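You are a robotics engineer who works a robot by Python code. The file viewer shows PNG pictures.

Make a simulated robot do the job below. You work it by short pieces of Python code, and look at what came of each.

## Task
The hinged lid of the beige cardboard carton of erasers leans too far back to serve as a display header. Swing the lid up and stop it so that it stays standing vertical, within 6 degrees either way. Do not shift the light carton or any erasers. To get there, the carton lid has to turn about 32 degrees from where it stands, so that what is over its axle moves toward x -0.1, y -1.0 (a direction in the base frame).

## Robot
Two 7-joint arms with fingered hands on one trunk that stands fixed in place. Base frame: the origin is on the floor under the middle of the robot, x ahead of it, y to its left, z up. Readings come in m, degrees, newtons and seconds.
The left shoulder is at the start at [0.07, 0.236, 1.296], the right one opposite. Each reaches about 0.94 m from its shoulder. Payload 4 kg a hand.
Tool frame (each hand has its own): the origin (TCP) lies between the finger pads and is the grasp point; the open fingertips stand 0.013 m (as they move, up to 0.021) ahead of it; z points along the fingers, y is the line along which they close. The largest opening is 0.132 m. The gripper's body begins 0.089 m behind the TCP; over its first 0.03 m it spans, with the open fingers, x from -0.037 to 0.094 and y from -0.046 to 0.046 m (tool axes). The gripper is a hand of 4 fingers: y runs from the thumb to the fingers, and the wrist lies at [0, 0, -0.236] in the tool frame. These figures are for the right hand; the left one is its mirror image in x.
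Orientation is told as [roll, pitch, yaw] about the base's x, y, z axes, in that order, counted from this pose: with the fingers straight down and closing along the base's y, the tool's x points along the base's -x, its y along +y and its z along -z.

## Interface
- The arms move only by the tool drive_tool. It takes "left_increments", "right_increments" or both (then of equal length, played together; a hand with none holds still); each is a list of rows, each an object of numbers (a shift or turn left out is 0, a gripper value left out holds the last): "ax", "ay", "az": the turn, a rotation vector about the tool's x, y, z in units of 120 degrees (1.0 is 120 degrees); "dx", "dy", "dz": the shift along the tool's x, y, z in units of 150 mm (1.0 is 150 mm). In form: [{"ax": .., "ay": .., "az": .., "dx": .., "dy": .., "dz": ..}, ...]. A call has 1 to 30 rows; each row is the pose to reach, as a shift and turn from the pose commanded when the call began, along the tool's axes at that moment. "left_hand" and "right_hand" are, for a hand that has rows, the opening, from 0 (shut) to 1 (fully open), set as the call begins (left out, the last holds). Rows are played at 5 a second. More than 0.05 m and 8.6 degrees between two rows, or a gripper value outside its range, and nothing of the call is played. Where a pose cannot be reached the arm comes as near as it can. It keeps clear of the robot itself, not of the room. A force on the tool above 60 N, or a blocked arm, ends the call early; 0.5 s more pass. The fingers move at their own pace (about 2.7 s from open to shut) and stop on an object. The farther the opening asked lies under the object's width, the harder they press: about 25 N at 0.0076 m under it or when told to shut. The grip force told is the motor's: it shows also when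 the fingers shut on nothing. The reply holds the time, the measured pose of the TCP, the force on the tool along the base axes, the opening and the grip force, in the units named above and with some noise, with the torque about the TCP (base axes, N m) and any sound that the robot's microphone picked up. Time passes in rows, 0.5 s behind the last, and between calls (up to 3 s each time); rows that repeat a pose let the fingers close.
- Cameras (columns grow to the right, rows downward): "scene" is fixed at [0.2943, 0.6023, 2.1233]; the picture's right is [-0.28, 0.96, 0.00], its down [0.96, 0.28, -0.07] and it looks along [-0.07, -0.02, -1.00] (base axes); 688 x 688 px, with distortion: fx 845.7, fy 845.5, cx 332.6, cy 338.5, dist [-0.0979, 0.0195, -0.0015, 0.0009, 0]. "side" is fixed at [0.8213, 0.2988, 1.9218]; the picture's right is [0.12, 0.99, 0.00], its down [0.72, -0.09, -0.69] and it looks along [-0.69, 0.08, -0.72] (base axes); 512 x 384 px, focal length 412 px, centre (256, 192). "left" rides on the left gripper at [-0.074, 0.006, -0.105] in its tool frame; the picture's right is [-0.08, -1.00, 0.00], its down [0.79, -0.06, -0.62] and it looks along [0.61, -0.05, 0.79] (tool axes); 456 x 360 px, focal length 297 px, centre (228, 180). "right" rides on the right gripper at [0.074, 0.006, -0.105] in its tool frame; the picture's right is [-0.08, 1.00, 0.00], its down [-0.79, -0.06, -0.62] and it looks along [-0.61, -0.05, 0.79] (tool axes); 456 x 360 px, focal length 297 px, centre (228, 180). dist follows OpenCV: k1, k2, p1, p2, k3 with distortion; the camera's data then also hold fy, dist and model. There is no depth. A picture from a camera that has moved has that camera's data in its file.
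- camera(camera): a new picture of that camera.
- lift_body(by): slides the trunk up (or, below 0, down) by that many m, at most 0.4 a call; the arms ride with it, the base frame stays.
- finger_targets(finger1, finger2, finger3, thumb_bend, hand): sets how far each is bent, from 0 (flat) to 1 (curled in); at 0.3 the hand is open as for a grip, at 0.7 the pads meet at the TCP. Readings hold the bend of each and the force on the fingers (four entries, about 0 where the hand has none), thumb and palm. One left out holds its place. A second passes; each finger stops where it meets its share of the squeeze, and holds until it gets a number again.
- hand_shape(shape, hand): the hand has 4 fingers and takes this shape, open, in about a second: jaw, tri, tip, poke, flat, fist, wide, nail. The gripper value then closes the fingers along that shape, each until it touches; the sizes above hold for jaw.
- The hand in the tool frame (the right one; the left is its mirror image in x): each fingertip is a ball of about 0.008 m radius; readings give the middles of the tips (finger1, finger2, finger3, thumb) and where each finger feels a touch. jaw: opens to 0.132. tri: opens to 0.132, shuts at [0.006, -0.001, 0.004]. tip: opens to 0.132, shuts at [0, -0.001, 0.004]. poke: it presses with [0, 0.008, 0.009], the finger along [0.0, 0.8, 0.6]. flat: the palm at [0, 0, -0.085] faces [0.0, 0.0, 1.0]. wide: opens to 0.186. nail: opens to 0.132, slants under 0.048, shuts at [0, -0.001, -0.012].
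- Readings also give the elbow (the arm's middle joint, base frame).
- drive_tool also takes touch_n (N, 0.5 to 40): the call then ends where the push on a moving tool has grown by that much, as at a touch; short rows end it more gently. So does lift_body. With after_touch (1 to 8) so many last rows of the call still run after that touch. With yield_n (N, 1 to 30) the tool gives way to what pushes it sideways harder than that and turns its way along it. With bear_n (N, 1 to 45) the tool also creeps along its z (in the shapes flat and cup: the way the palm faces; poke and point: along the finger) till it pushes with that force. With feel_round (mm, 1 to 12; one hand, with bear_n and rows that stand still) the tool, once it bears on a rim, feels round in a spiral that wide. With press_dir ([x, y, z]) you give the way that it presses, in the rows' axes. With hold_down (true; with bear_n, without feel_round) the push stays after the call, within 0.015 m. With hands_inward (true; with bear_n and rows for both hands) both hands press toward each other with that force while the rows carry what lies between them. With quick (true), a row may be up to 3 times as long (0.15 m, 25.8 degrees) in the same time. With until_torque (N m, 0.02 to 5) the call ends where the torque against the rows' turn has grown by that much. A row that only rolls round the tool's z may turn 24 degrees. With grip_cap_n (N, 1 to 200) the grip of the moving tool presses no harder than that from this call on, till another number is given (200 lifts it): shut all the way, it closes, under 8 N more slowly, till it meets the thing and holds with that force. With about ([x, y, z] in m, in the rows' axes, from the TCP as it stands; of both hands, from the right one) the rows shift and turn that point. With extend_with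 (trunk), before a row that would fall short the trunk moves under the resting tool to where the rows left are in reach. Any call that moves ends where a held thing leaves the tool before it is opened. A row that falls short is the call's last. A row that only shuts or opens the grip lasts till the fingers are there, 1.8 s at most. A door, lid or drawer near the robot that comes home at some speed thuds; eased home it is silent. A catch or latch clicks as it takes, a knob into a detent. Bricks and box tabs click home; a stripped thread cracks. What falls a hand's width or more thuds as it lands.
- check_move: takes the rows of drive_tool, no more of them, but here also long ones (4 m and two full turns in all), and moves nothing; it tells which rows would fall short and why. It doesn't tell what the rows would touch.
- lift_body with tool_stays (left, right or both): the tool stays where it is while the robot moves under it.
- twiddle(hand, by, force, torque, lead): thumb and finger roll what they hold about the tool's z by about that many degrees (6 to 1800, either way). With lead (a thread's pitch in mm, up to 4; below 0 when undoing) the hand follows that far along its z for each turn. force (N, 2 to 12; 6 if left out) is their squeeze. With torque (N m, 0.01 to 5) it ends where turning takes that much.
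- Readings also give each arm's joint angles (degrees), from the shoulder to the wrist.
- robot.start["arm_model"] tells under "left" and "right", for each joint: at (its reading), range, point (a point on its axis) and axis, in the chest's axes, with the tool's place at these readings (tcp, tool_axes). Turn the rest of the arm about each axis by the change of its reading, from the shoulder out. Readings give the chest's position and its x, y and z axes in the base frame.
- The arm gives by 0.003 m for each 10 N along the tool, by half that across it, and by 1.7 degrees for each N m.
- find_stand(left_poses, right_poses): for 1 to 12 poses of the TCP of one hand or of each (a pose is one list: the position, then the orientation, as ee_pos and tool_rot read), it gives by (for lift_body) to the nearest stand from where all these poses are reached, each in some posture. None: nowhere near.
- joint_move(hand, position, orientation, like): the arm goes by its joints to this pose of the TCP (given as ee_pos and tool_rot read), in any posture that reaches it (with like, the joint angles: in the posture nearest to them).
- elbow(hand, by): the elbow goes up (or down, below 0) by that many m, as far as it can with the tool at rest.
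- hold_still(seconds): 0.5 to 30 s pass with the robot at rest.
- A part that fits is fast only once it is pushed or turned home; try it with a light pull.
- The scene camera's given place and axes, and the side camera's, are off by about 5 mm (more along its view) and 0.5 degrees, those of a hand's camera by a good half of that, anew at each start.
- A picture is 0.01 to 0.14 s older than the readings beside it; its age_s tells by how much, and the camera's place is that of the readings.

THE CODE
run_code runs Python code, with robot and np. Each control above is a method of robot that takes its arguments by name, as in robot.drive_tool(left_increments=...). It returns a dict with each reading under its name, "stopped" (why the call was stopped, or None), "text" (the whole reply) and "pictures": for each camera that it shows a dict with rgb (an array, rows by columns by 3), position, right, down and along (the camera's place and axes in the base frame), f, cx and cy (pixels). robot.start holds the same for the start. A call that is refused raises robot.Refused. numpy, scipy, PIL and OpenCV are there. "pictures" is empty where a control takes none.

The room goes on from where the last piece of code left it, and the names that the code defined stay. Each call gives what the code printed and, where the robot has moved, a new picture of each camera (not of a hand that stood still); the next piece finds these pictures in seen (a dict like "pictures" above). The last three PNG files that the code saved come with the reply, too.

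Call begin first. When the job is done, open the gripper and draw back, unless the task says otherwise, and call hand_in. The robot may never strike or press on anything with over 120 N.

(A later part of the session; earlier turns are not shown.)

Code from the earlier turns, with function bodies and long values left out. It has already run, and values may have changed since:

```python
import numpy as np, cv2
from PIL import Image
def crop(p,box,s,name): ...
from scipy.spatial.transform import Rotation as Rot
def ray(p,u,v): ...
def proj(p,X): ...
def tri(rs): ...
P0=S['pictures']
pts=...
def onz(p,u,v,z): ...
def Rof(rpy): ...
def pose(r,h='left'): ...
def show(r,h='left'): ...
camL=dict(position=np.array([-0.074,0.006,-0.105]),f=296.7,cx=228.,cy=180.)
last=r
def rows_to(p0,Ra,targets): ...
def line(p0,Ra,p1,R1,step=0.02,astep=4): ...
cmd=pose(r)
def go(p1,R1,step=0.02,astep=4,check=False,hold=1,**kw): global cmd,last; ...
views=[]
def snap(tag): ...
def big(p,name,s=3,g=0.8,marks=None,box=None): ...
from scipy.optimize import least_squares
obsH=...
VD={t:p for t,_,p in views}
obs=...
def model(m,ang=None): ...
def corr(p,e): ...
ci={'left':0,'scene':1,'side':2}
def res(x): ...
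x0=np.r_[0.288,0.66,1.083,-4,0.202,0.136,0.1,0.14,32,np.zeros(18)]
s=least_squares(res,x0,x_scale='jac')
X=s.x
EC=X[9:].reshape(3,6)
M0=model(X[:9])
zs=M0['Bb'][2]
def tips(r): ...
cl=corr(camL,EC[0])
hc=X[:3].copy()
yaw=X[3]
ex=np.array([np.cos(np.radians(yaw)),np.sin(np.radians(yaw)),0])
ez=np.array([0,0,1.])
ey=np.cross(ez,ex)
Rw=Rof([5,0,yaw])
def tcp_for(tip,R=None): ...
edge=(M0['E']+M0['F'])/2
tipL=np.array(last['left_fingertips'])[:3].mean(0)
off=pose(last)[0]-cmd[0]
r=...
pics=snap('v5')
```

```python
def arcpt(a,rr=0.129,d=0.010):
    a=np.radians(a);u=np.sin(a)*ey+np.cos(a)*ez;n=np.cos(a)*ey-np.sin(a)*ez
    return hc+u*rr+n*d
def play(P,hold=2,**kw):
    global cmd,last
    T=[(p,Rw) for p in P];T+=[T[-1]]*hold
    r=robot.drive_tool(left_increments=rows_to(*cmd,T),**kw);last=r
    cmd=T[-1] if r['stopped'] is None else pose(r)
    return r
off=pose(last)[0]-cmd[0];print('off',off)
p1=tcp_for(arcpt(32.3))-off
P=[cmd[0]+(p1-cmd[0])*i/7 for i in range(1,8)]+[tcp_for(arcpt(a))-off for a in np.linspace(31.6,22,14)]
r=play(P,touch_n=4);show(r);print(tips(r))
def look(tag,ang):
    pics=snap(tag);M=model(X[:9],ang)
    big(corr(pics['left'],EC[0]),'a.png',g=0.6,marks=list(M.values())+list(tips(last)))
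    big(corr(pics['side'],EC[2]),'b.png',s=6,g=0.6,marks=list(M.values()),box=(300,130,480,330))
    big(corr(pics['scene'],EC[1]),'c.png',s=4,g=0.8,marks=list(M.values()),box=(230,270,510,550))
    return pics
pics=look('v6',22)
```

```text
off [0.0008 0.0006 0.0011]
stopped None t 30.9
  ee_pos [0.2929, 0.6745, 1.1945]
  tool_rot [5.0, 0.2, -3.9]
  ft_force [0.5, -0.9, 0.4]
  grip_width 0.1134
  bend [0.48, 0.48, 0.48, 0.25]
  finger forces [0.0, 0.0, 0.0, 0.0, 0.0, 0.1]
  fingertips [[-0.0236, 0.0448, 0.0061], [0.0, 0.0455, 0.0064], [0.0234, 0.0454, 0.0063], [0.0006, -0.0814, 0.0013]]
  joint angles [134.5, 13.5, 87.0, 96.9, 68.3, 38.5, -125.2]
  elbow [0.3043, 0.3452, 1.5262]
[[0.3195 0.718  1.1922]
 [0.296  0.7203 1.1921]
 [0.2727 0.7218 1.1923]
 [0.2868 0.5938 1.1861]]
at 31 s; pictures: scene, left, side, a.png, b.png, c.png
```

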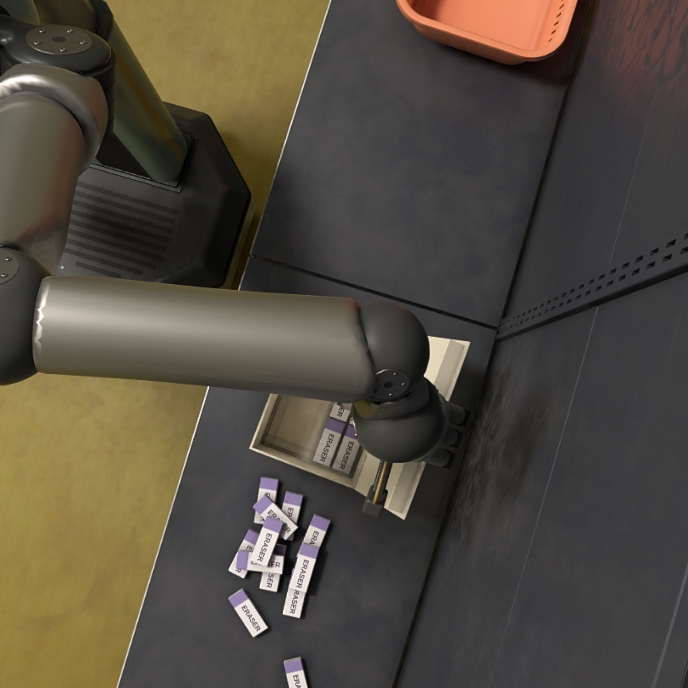

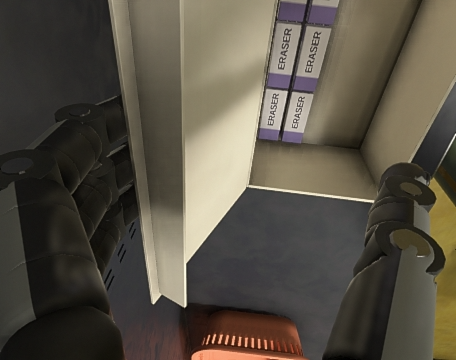

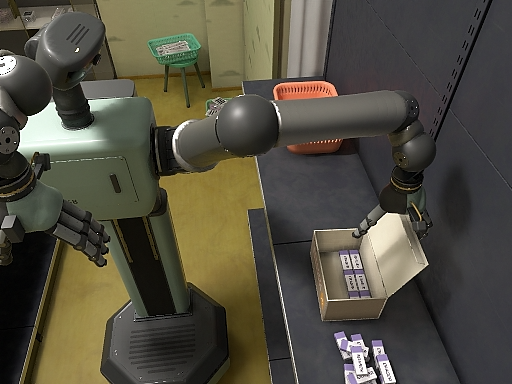

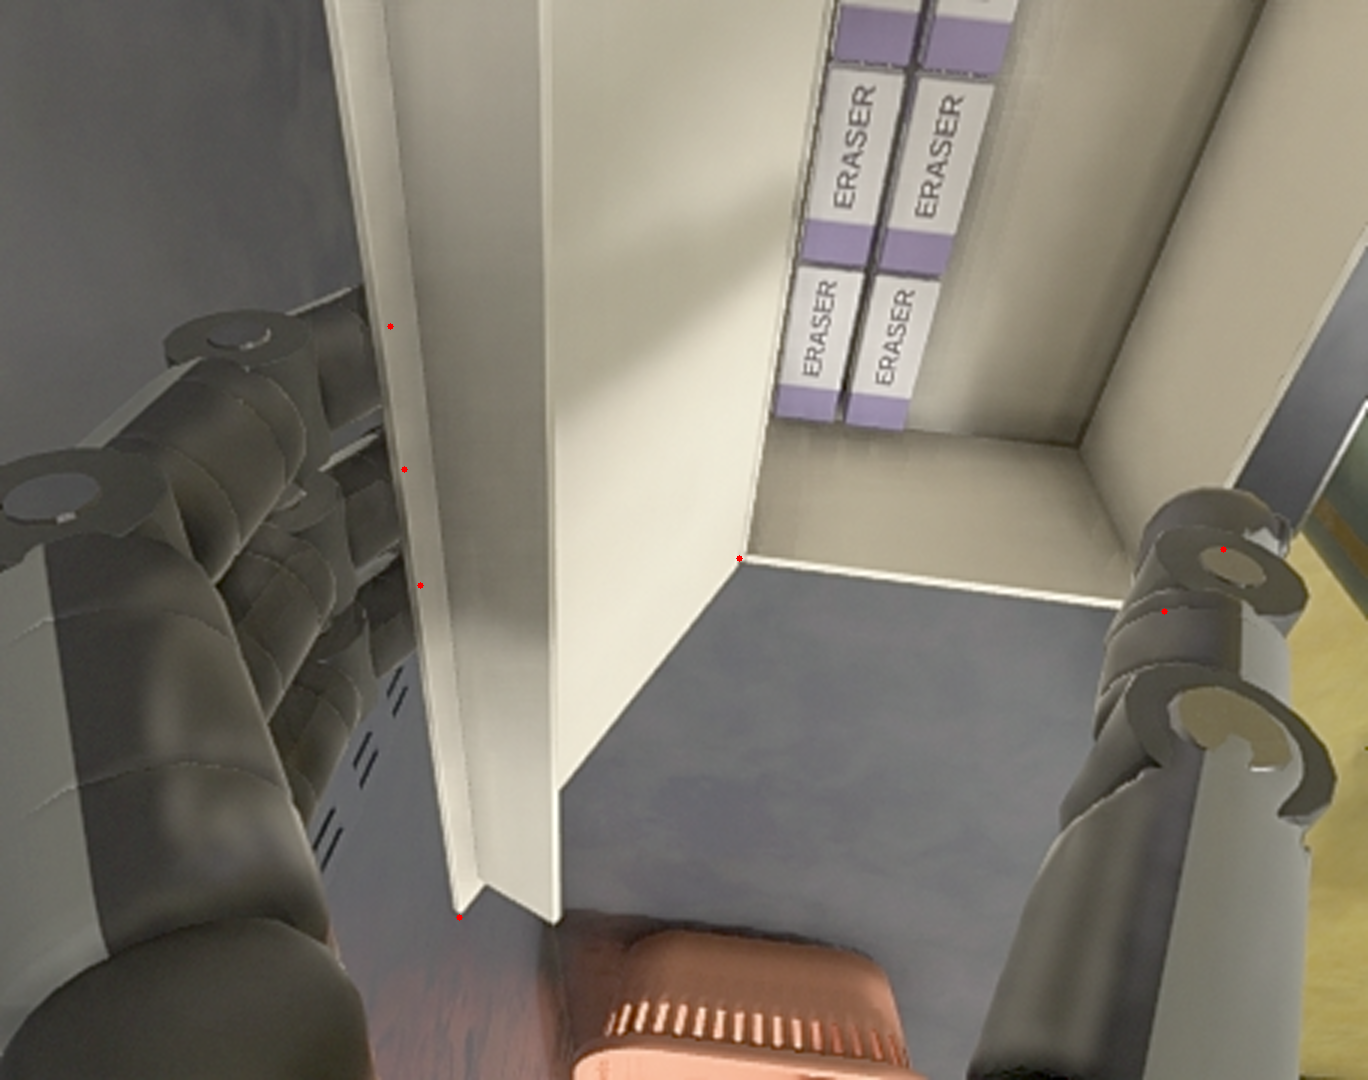

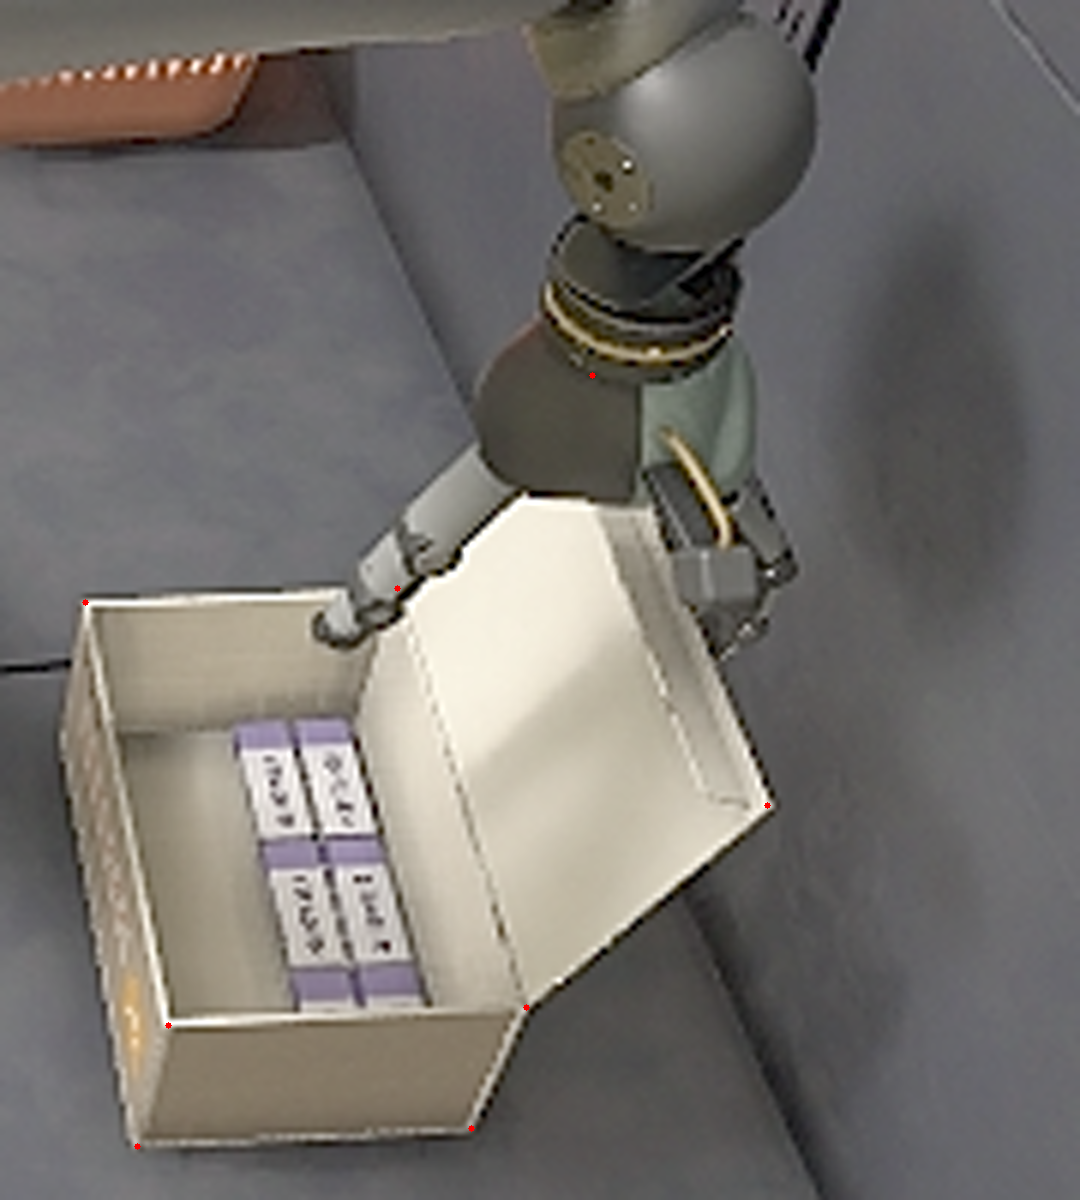

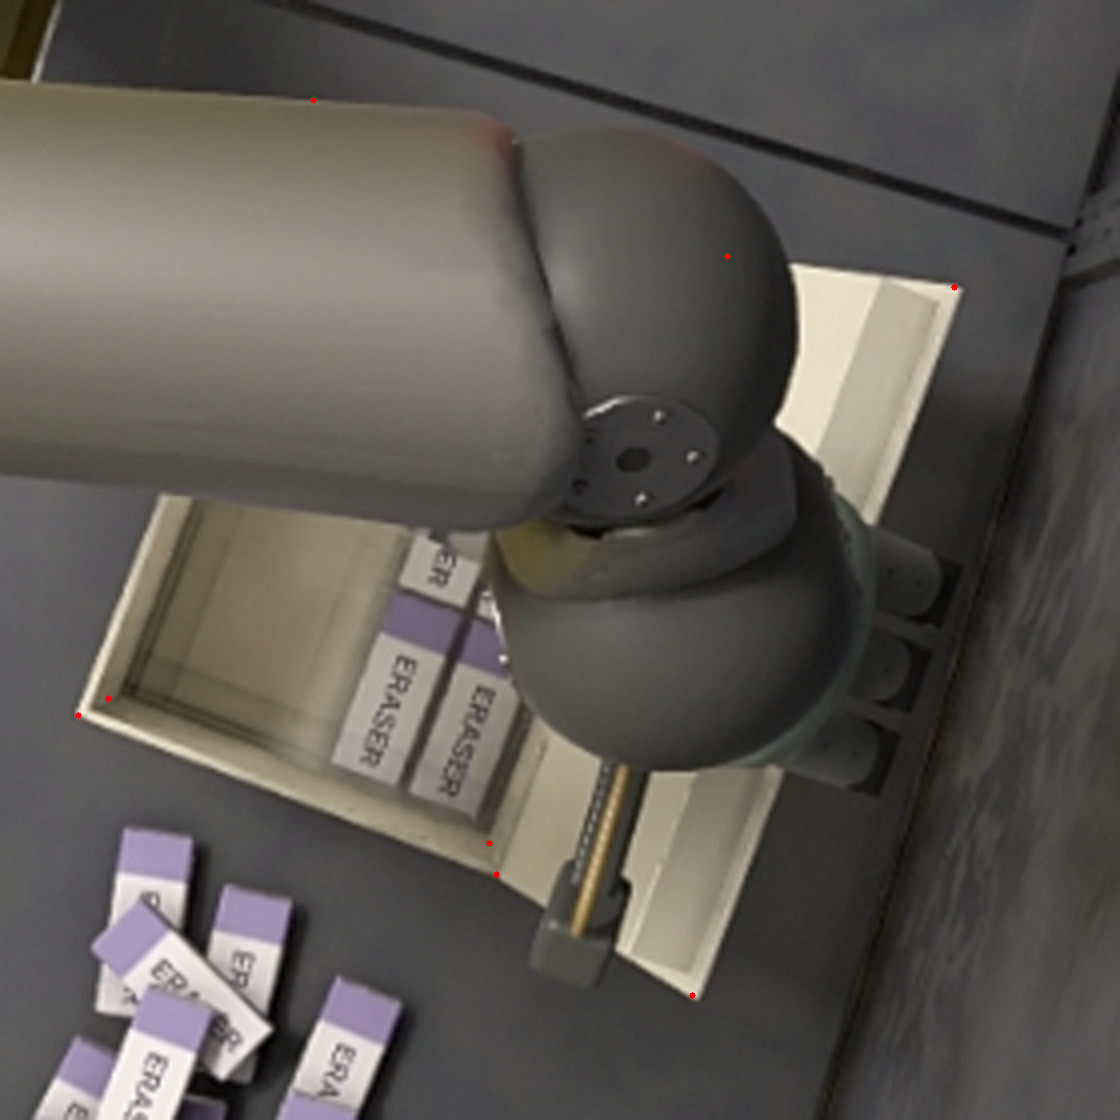

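```python
off=pose(last)[0]-cmd[0];print('off',off)
r=play([tcp_for(arcpt(a))-off for a in np.linspace(21.3,4,26)],touch_n=4);show(r);print(tips(r))
pics=look('v7',4)
```

```text
off [ 0.0004  0.0014 -0.    ]
stopped None t 36.7
  ee_pos [0.29, 0.6362, 1.2093]
  tool_rot [5.0, 0.2, -3.9]
  ft_force [-0.2, 0.2, 0.1]
  grip_width 0.1134
  bend [0.48, 0.48, 0.48, 0.26]
  finger forces [0.0, 0.0, 0.2, 0.0, 0.1, 0.1]
  fingertips [[-0.0236, 0.0448, 0.0061], [0.0, 0.0455, 0.0064], [0.0234, 0.0454, 0.0063], [0.0006, -0.0814, 0.0013]]
  joint angles [134.8, 6.9, 85.2, 104.2, 69.0, 39.2, -126.6]
  elbow [0.3105, 0.3092, 1.5373]
[[0.3166 0.6797 1.207 ]
 [0.2931 0.682  1.2069]
 [0.2698 0.6835 1.2071]
 [0.2839 0.5555 1.2009]]
at 37 s; pictures: scene, left, side, a.png, b.png, c.png
```

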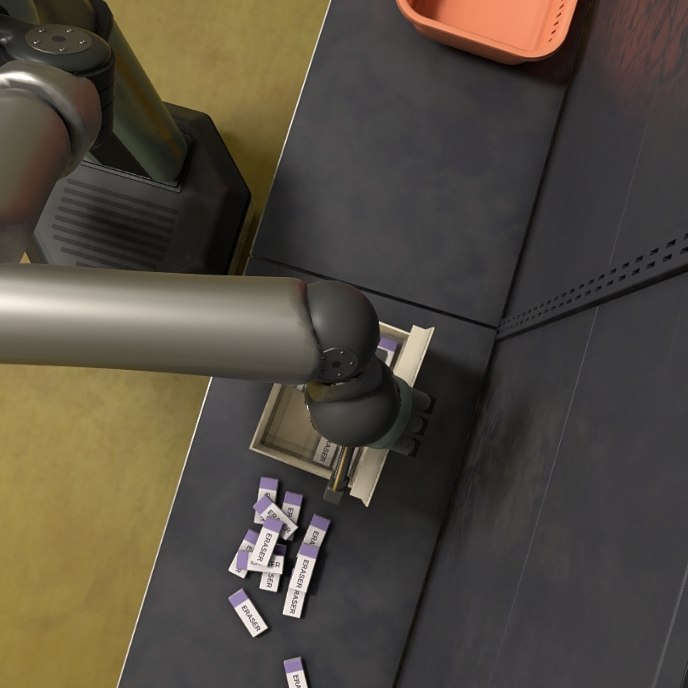

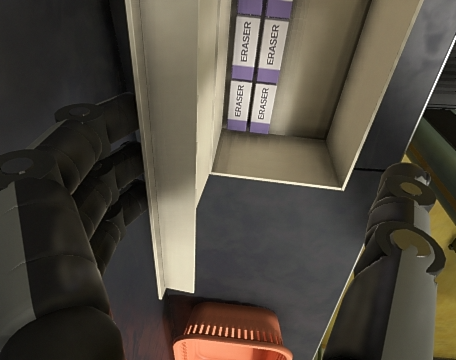

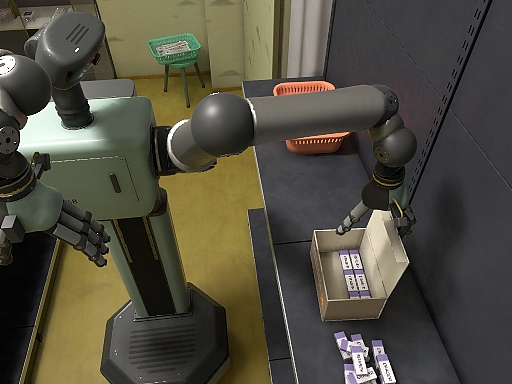

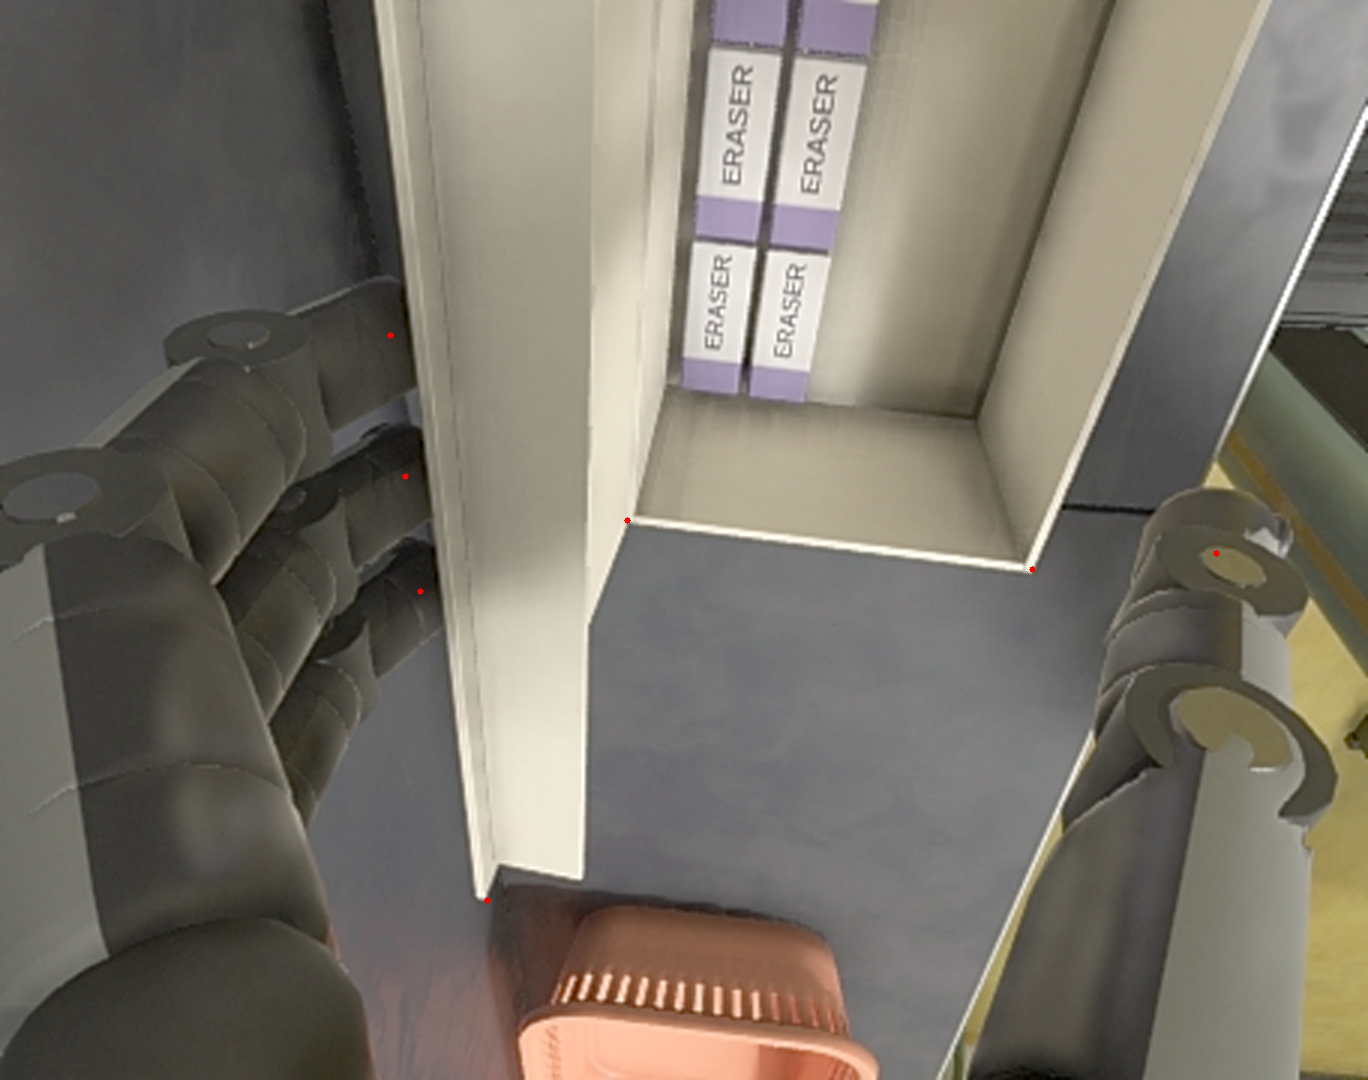

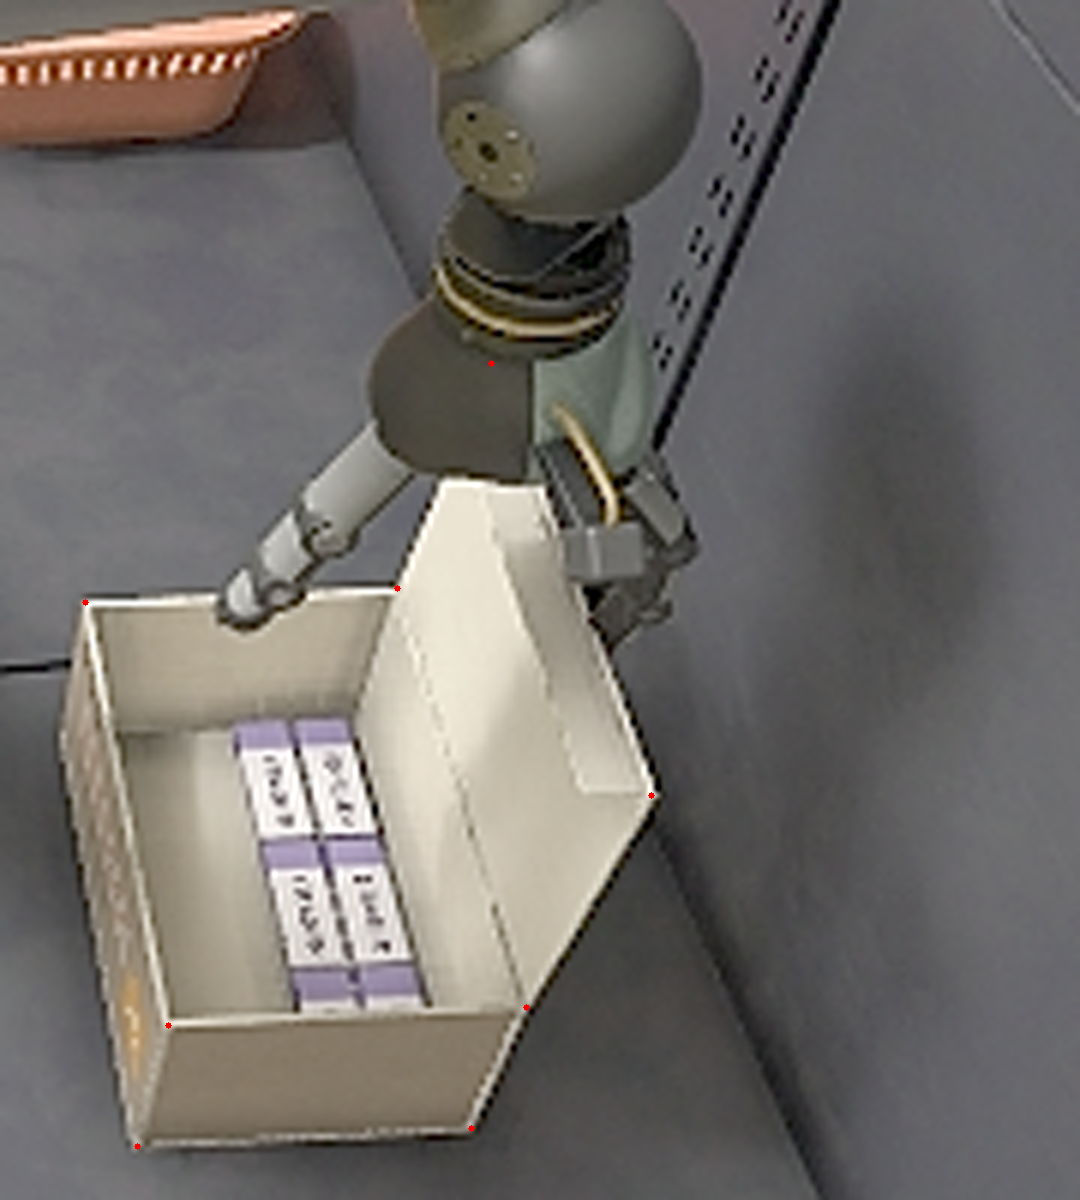

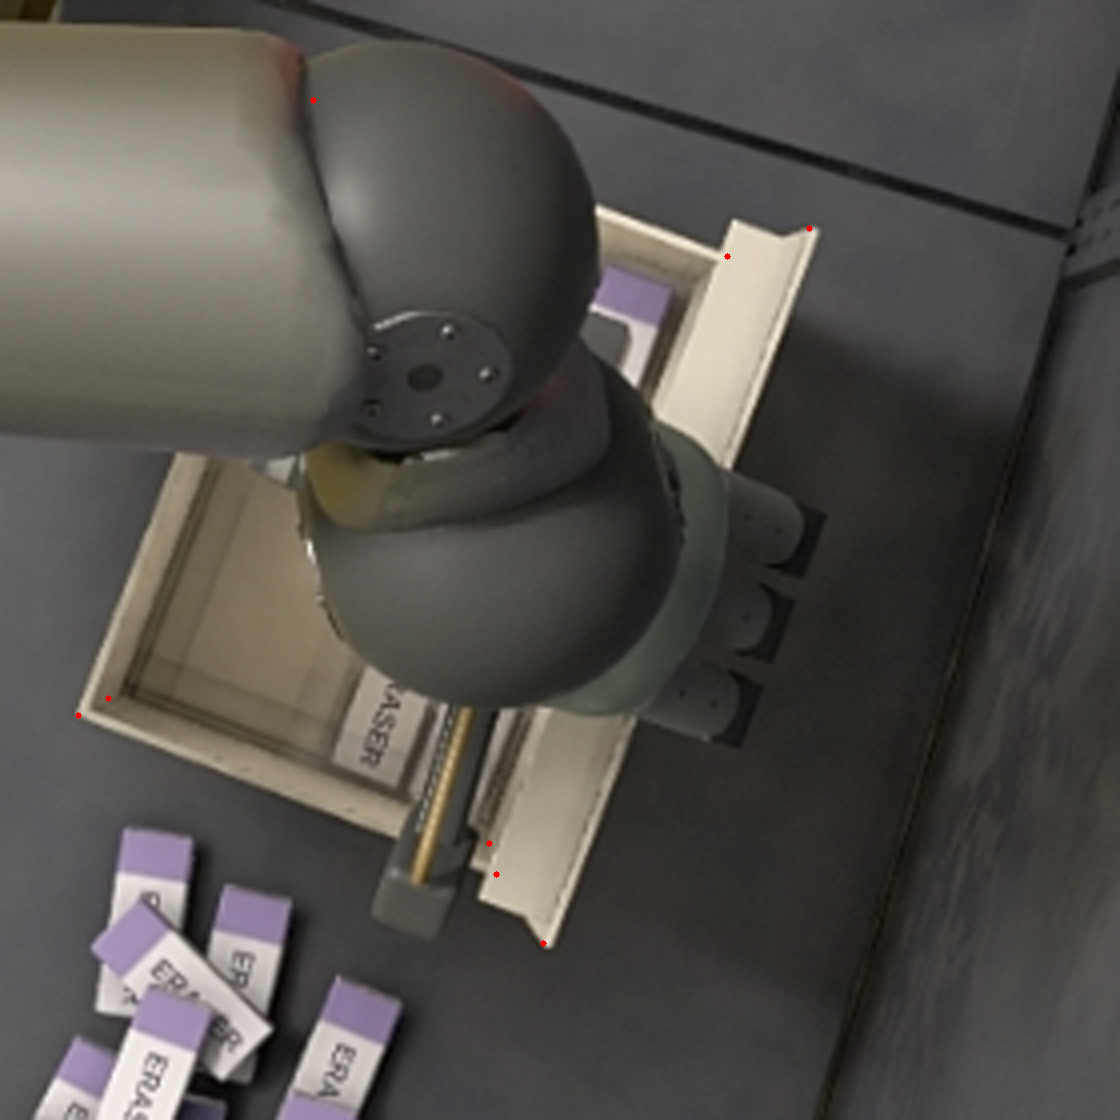

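```python
r=play([tcp_for(arcpt(a))-off for a in np.linspace(3.6,-0.5,10)],hold=4,touch_n=4);show(r);print(tips(r))
pics=snap('v8');pv8=pics
r=go(cmd[0]+ey*0.012,Rw,step=0.002,hold=3);show(r);print(tips(r))
r=robot.hold_still(seconds=3)
pics=look('v9',0)
```

```text
stopped None t 39.7
  ee_pos [0.29, 0.6257, 1.2094]
  tool_rot [5.0, 0.2, -3.9]
  ft_force [-0.3, 0.7, -0.4]
  grip_width 0.1134
  bend [0.48, 0.48, 0.48, 0.26]
  finger forces [0.0, 0.0, 0.0, 0.0, 0.1, 0.0]
  fingertips [[-0.0236, 0.0448, 0.0061], [0.0, 0.0455, 0.0064], [0.0234, 0.0454, 0.0063], [0.0006, -0.0814, 0.0013]]
  joint angles [134.4, 5.3, 84.7, 106.2, 69.4, 39.0, -127.0]
  elbow [0.313, 0.2998, 1.5405]
[[0.3166 0.6692 1.2071]
 [0.2931 0.6715 1.207 ]
 [0.2698 0.673  1.2072]
 [0.2839 0.545  1.201 ]]
stopped None t 41.6
  ee_pos [0.289, 0.6367, 1.2092]
  tool_rot [5.0, 0.2, -3.9]
  ft_force [-0.2, -1.0, -0.9]
  grip_width 0.1134
  bend [0.48, 0.48, 0.48, 0.26]
  finger forces [0.0, 0.0, 0.0, 0.0, 0.1, 0.0]
  fingertips [[-0.0236, 0.0448, 0.0061], [0.0, 0.0455, 0.0064], [0.0234, 0.0454, 0.0063], [0.0006, -0.0814, 0.0013]]
  joint angles [134.6, 7.1, 85.1, 104.0, 69.3, 39.1, -126.5]
  elbow [0.3122, 0.3116, 1.538]
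[[0.3156 0.6802 1.2069]
 [0.2921 0.6825 1.2068]
 [0.2688 0.684  1.207 ]
 [0.2829 0.556  1.2008]]
at 45 s; pictures: scene, side, a.png, b.png, c.png
```

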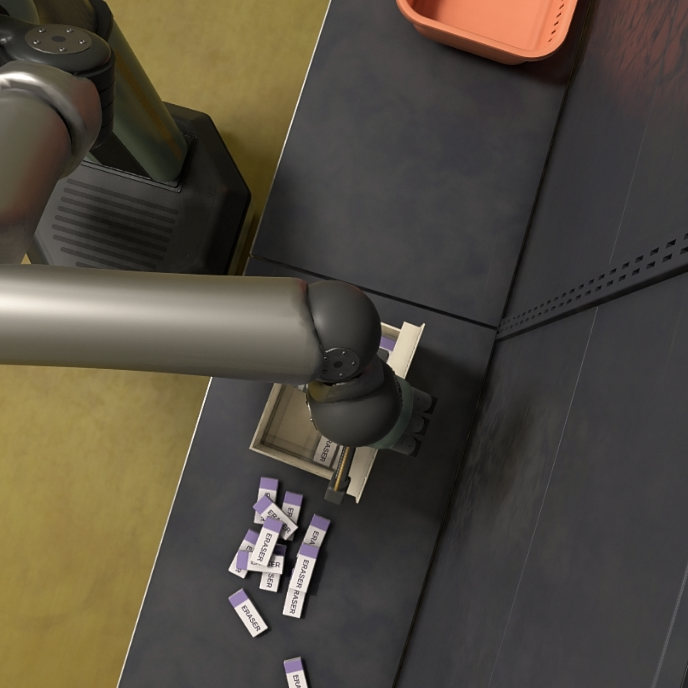

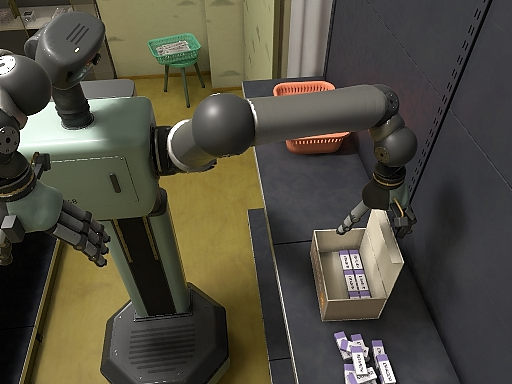

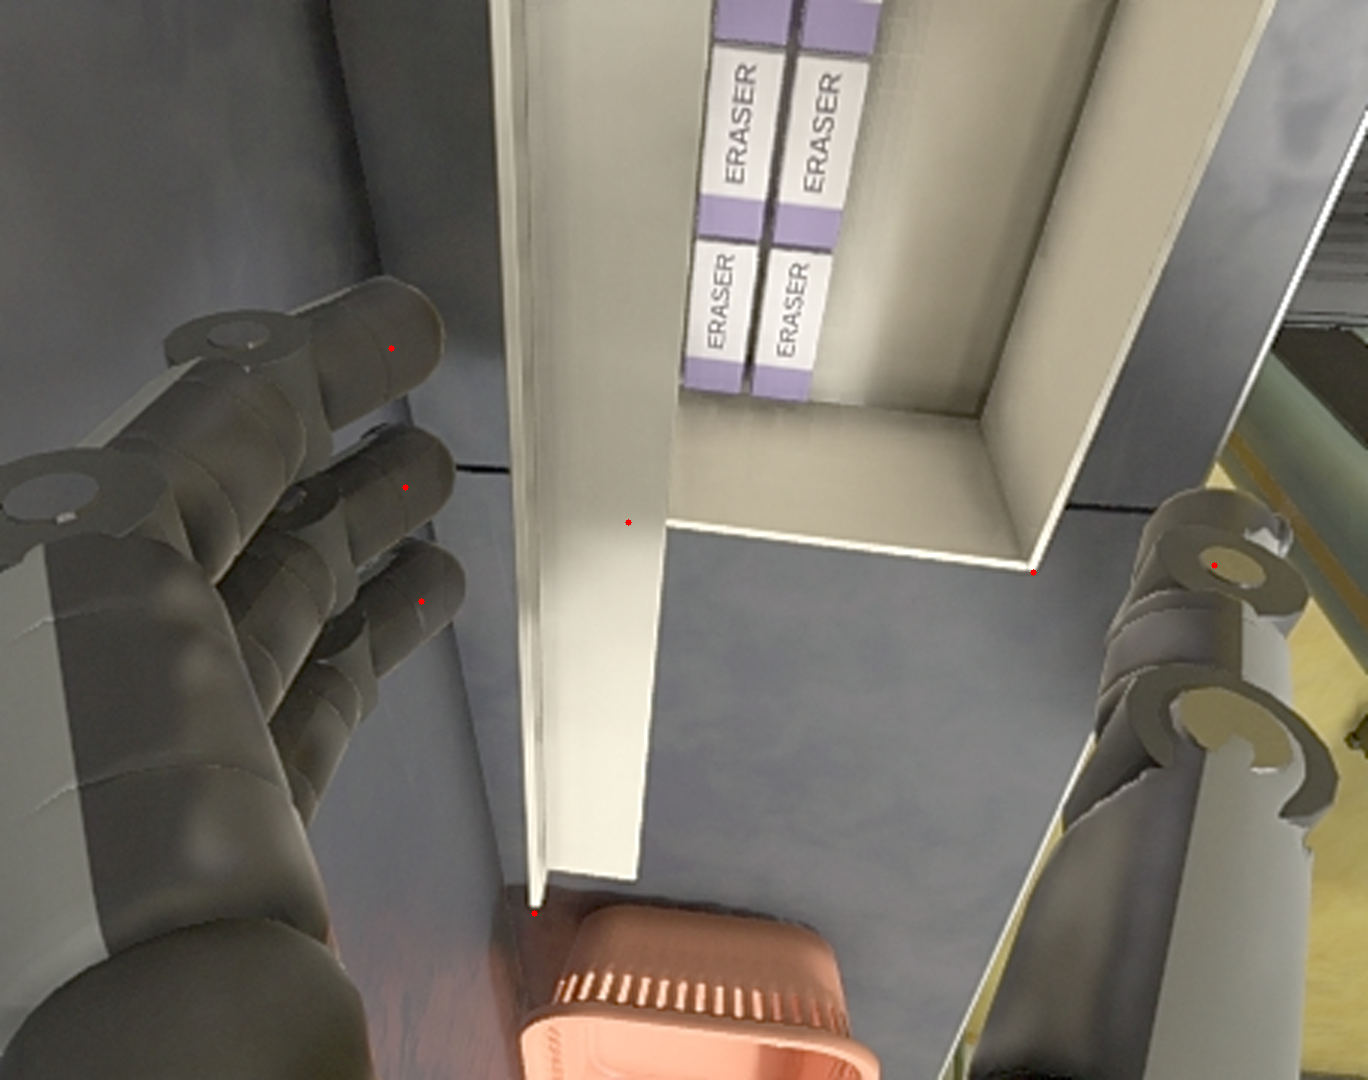

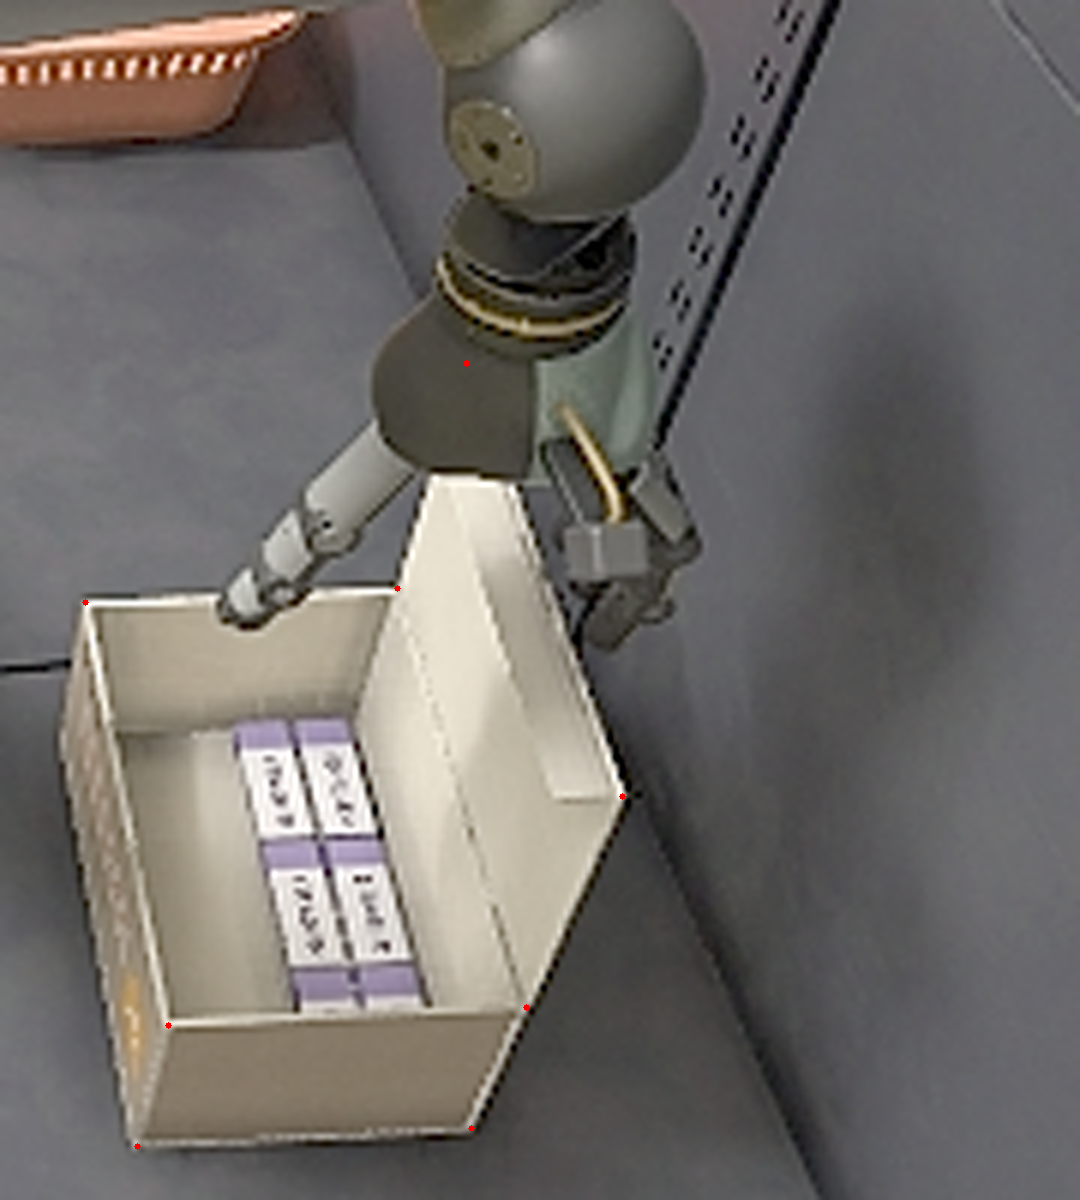

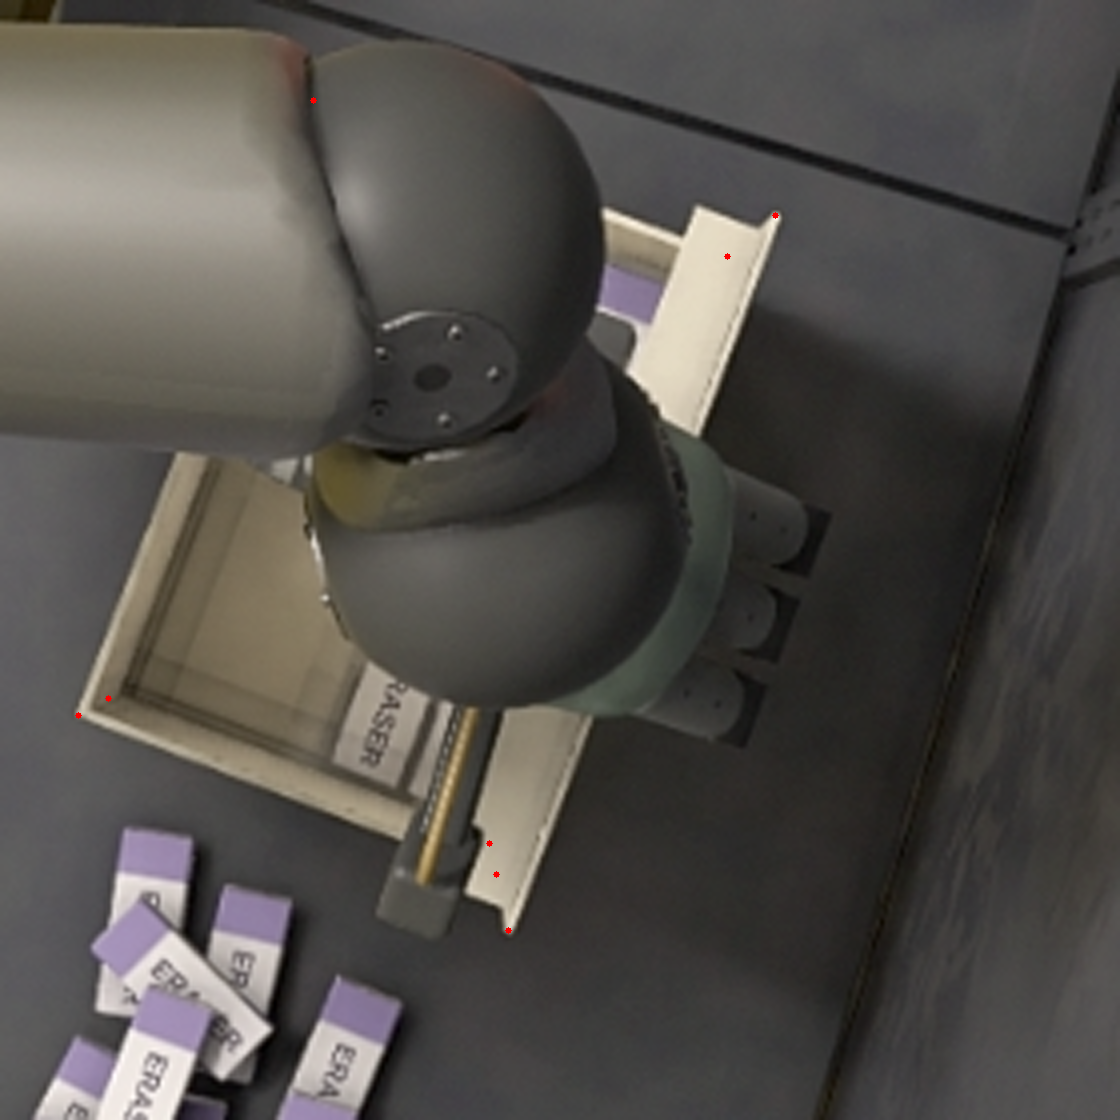

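```python
r=go(cmd[0]+ey*0.006+ez*0.015,Rw,step=0.003,hold=0,touch_n=4);print(r['stopped'])
r=go(cmd[0]+ez*0.10,Rw,step=0.01,hold=1);print(r['stopped'],r['left_ee_pos'])
assert r['left_ee_pos'][2]>1.31
r=go([0.09,0.545,1.325],Rof([0,0,0]),step=0.015,hold=2,left_hand=1.0);show(r)
r=robot.hold_still(seconds=10);show(r)
pics=look('v10',0)
def pair(c,box,s):
    return np.hstack([cv2.resize(P[c]['rgb'][box[1]:box[3],box[0]:box[2]],None,fx=s,fy=s,interpolation=cv2.INTER_CUBIC) for P in (P0,pics)])
Image.fromarray(pair('scene',(210,270,510,688),2.5)).save('a.png')
for name,c,b in [('carton front','scene',(245,290,335,470)),('erasers in carton','scene',(312,420,342,465)),('loose erasers','scene',(222,475,340,688)),('carton side','side',(305,225,362,325))]:
    f=lambda P:cv2.cvtColor(P[c]['rgb'][b[1]:b[3],b[0]:b[2]],cv2.COLOR_RGB2GRAY).astype(np.float32)
    cc,Wm=cv2.findTransformECC(f(P0),f(pics),np.eye(2,3,dtype=np.float32),cv2.MOTION_TRANSLATION)
    print(name,round(cc,3),Wm[:,2])
```

```text
None
None [0.2901, 0.6421, 1.3253]
stopped None t 52.4
  ee_pos [0.0906, 0.5462, 1.3267]
  tool_rot [0.1, -0.3, 0.1]
  ft_force [-0.1, -0.7, 0.2]
  grip_width 0.1318
  bend [0.3, 0.3, 0.3, 0.28]
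  finger forces [0.0, 0.1, 0.0, 0.0, 0.0, 0.0]
  fingertips [[-0.0224, 0.074, 0.0048], [-0.0001, 0.0739, 0.0062], [0.0227, 0.0739, 0.005], [-0.0004, -0.0759, 0.0034]]
  joint angles [151.9, -0.4, 57.2, 115.7, 69.8, 64.9, -148.1]
  elbow [0.2201, 0.2586, 1.6083]
stopped None t 62.4
  ee_pos [0.0903, 0.5462, 1.3269]
  tool_rot [0.2, -0.3, 0.1]
  ft_force [-0.4, -0.3, 0.5]
  grip_width 0.1318
  bend [0.3, 0.3, 0.3, 0.28]
  finger forces [0.0, 0.1, 0.1, 0.0, 0.0, 0.0]
  fingertips [[-0.0224, 0.074, 0.0048], [-0.0001, 0.0739, 0.0062], [0.0227, 0.0739, 0.005], [-0.0004, -0.0759, 0.0034]]
  joint angles [151.9, -0.4, 57.2, 115.7, 69.8, 64.9, -148.1]
  elbow [0.2201, 0.2586, 1.6083]
carton front 0.992 [ 0.0095 -0.0271]
erasers in carton 0.983 [ 0.0971 -0.28  ]
loose erasers 1.0 [-0.0049  0.0133]
carton side 0.977 [-0.0152  0.0415]
at 62 s; pictures: scene, left, side, b.png, c.png, a.png
```

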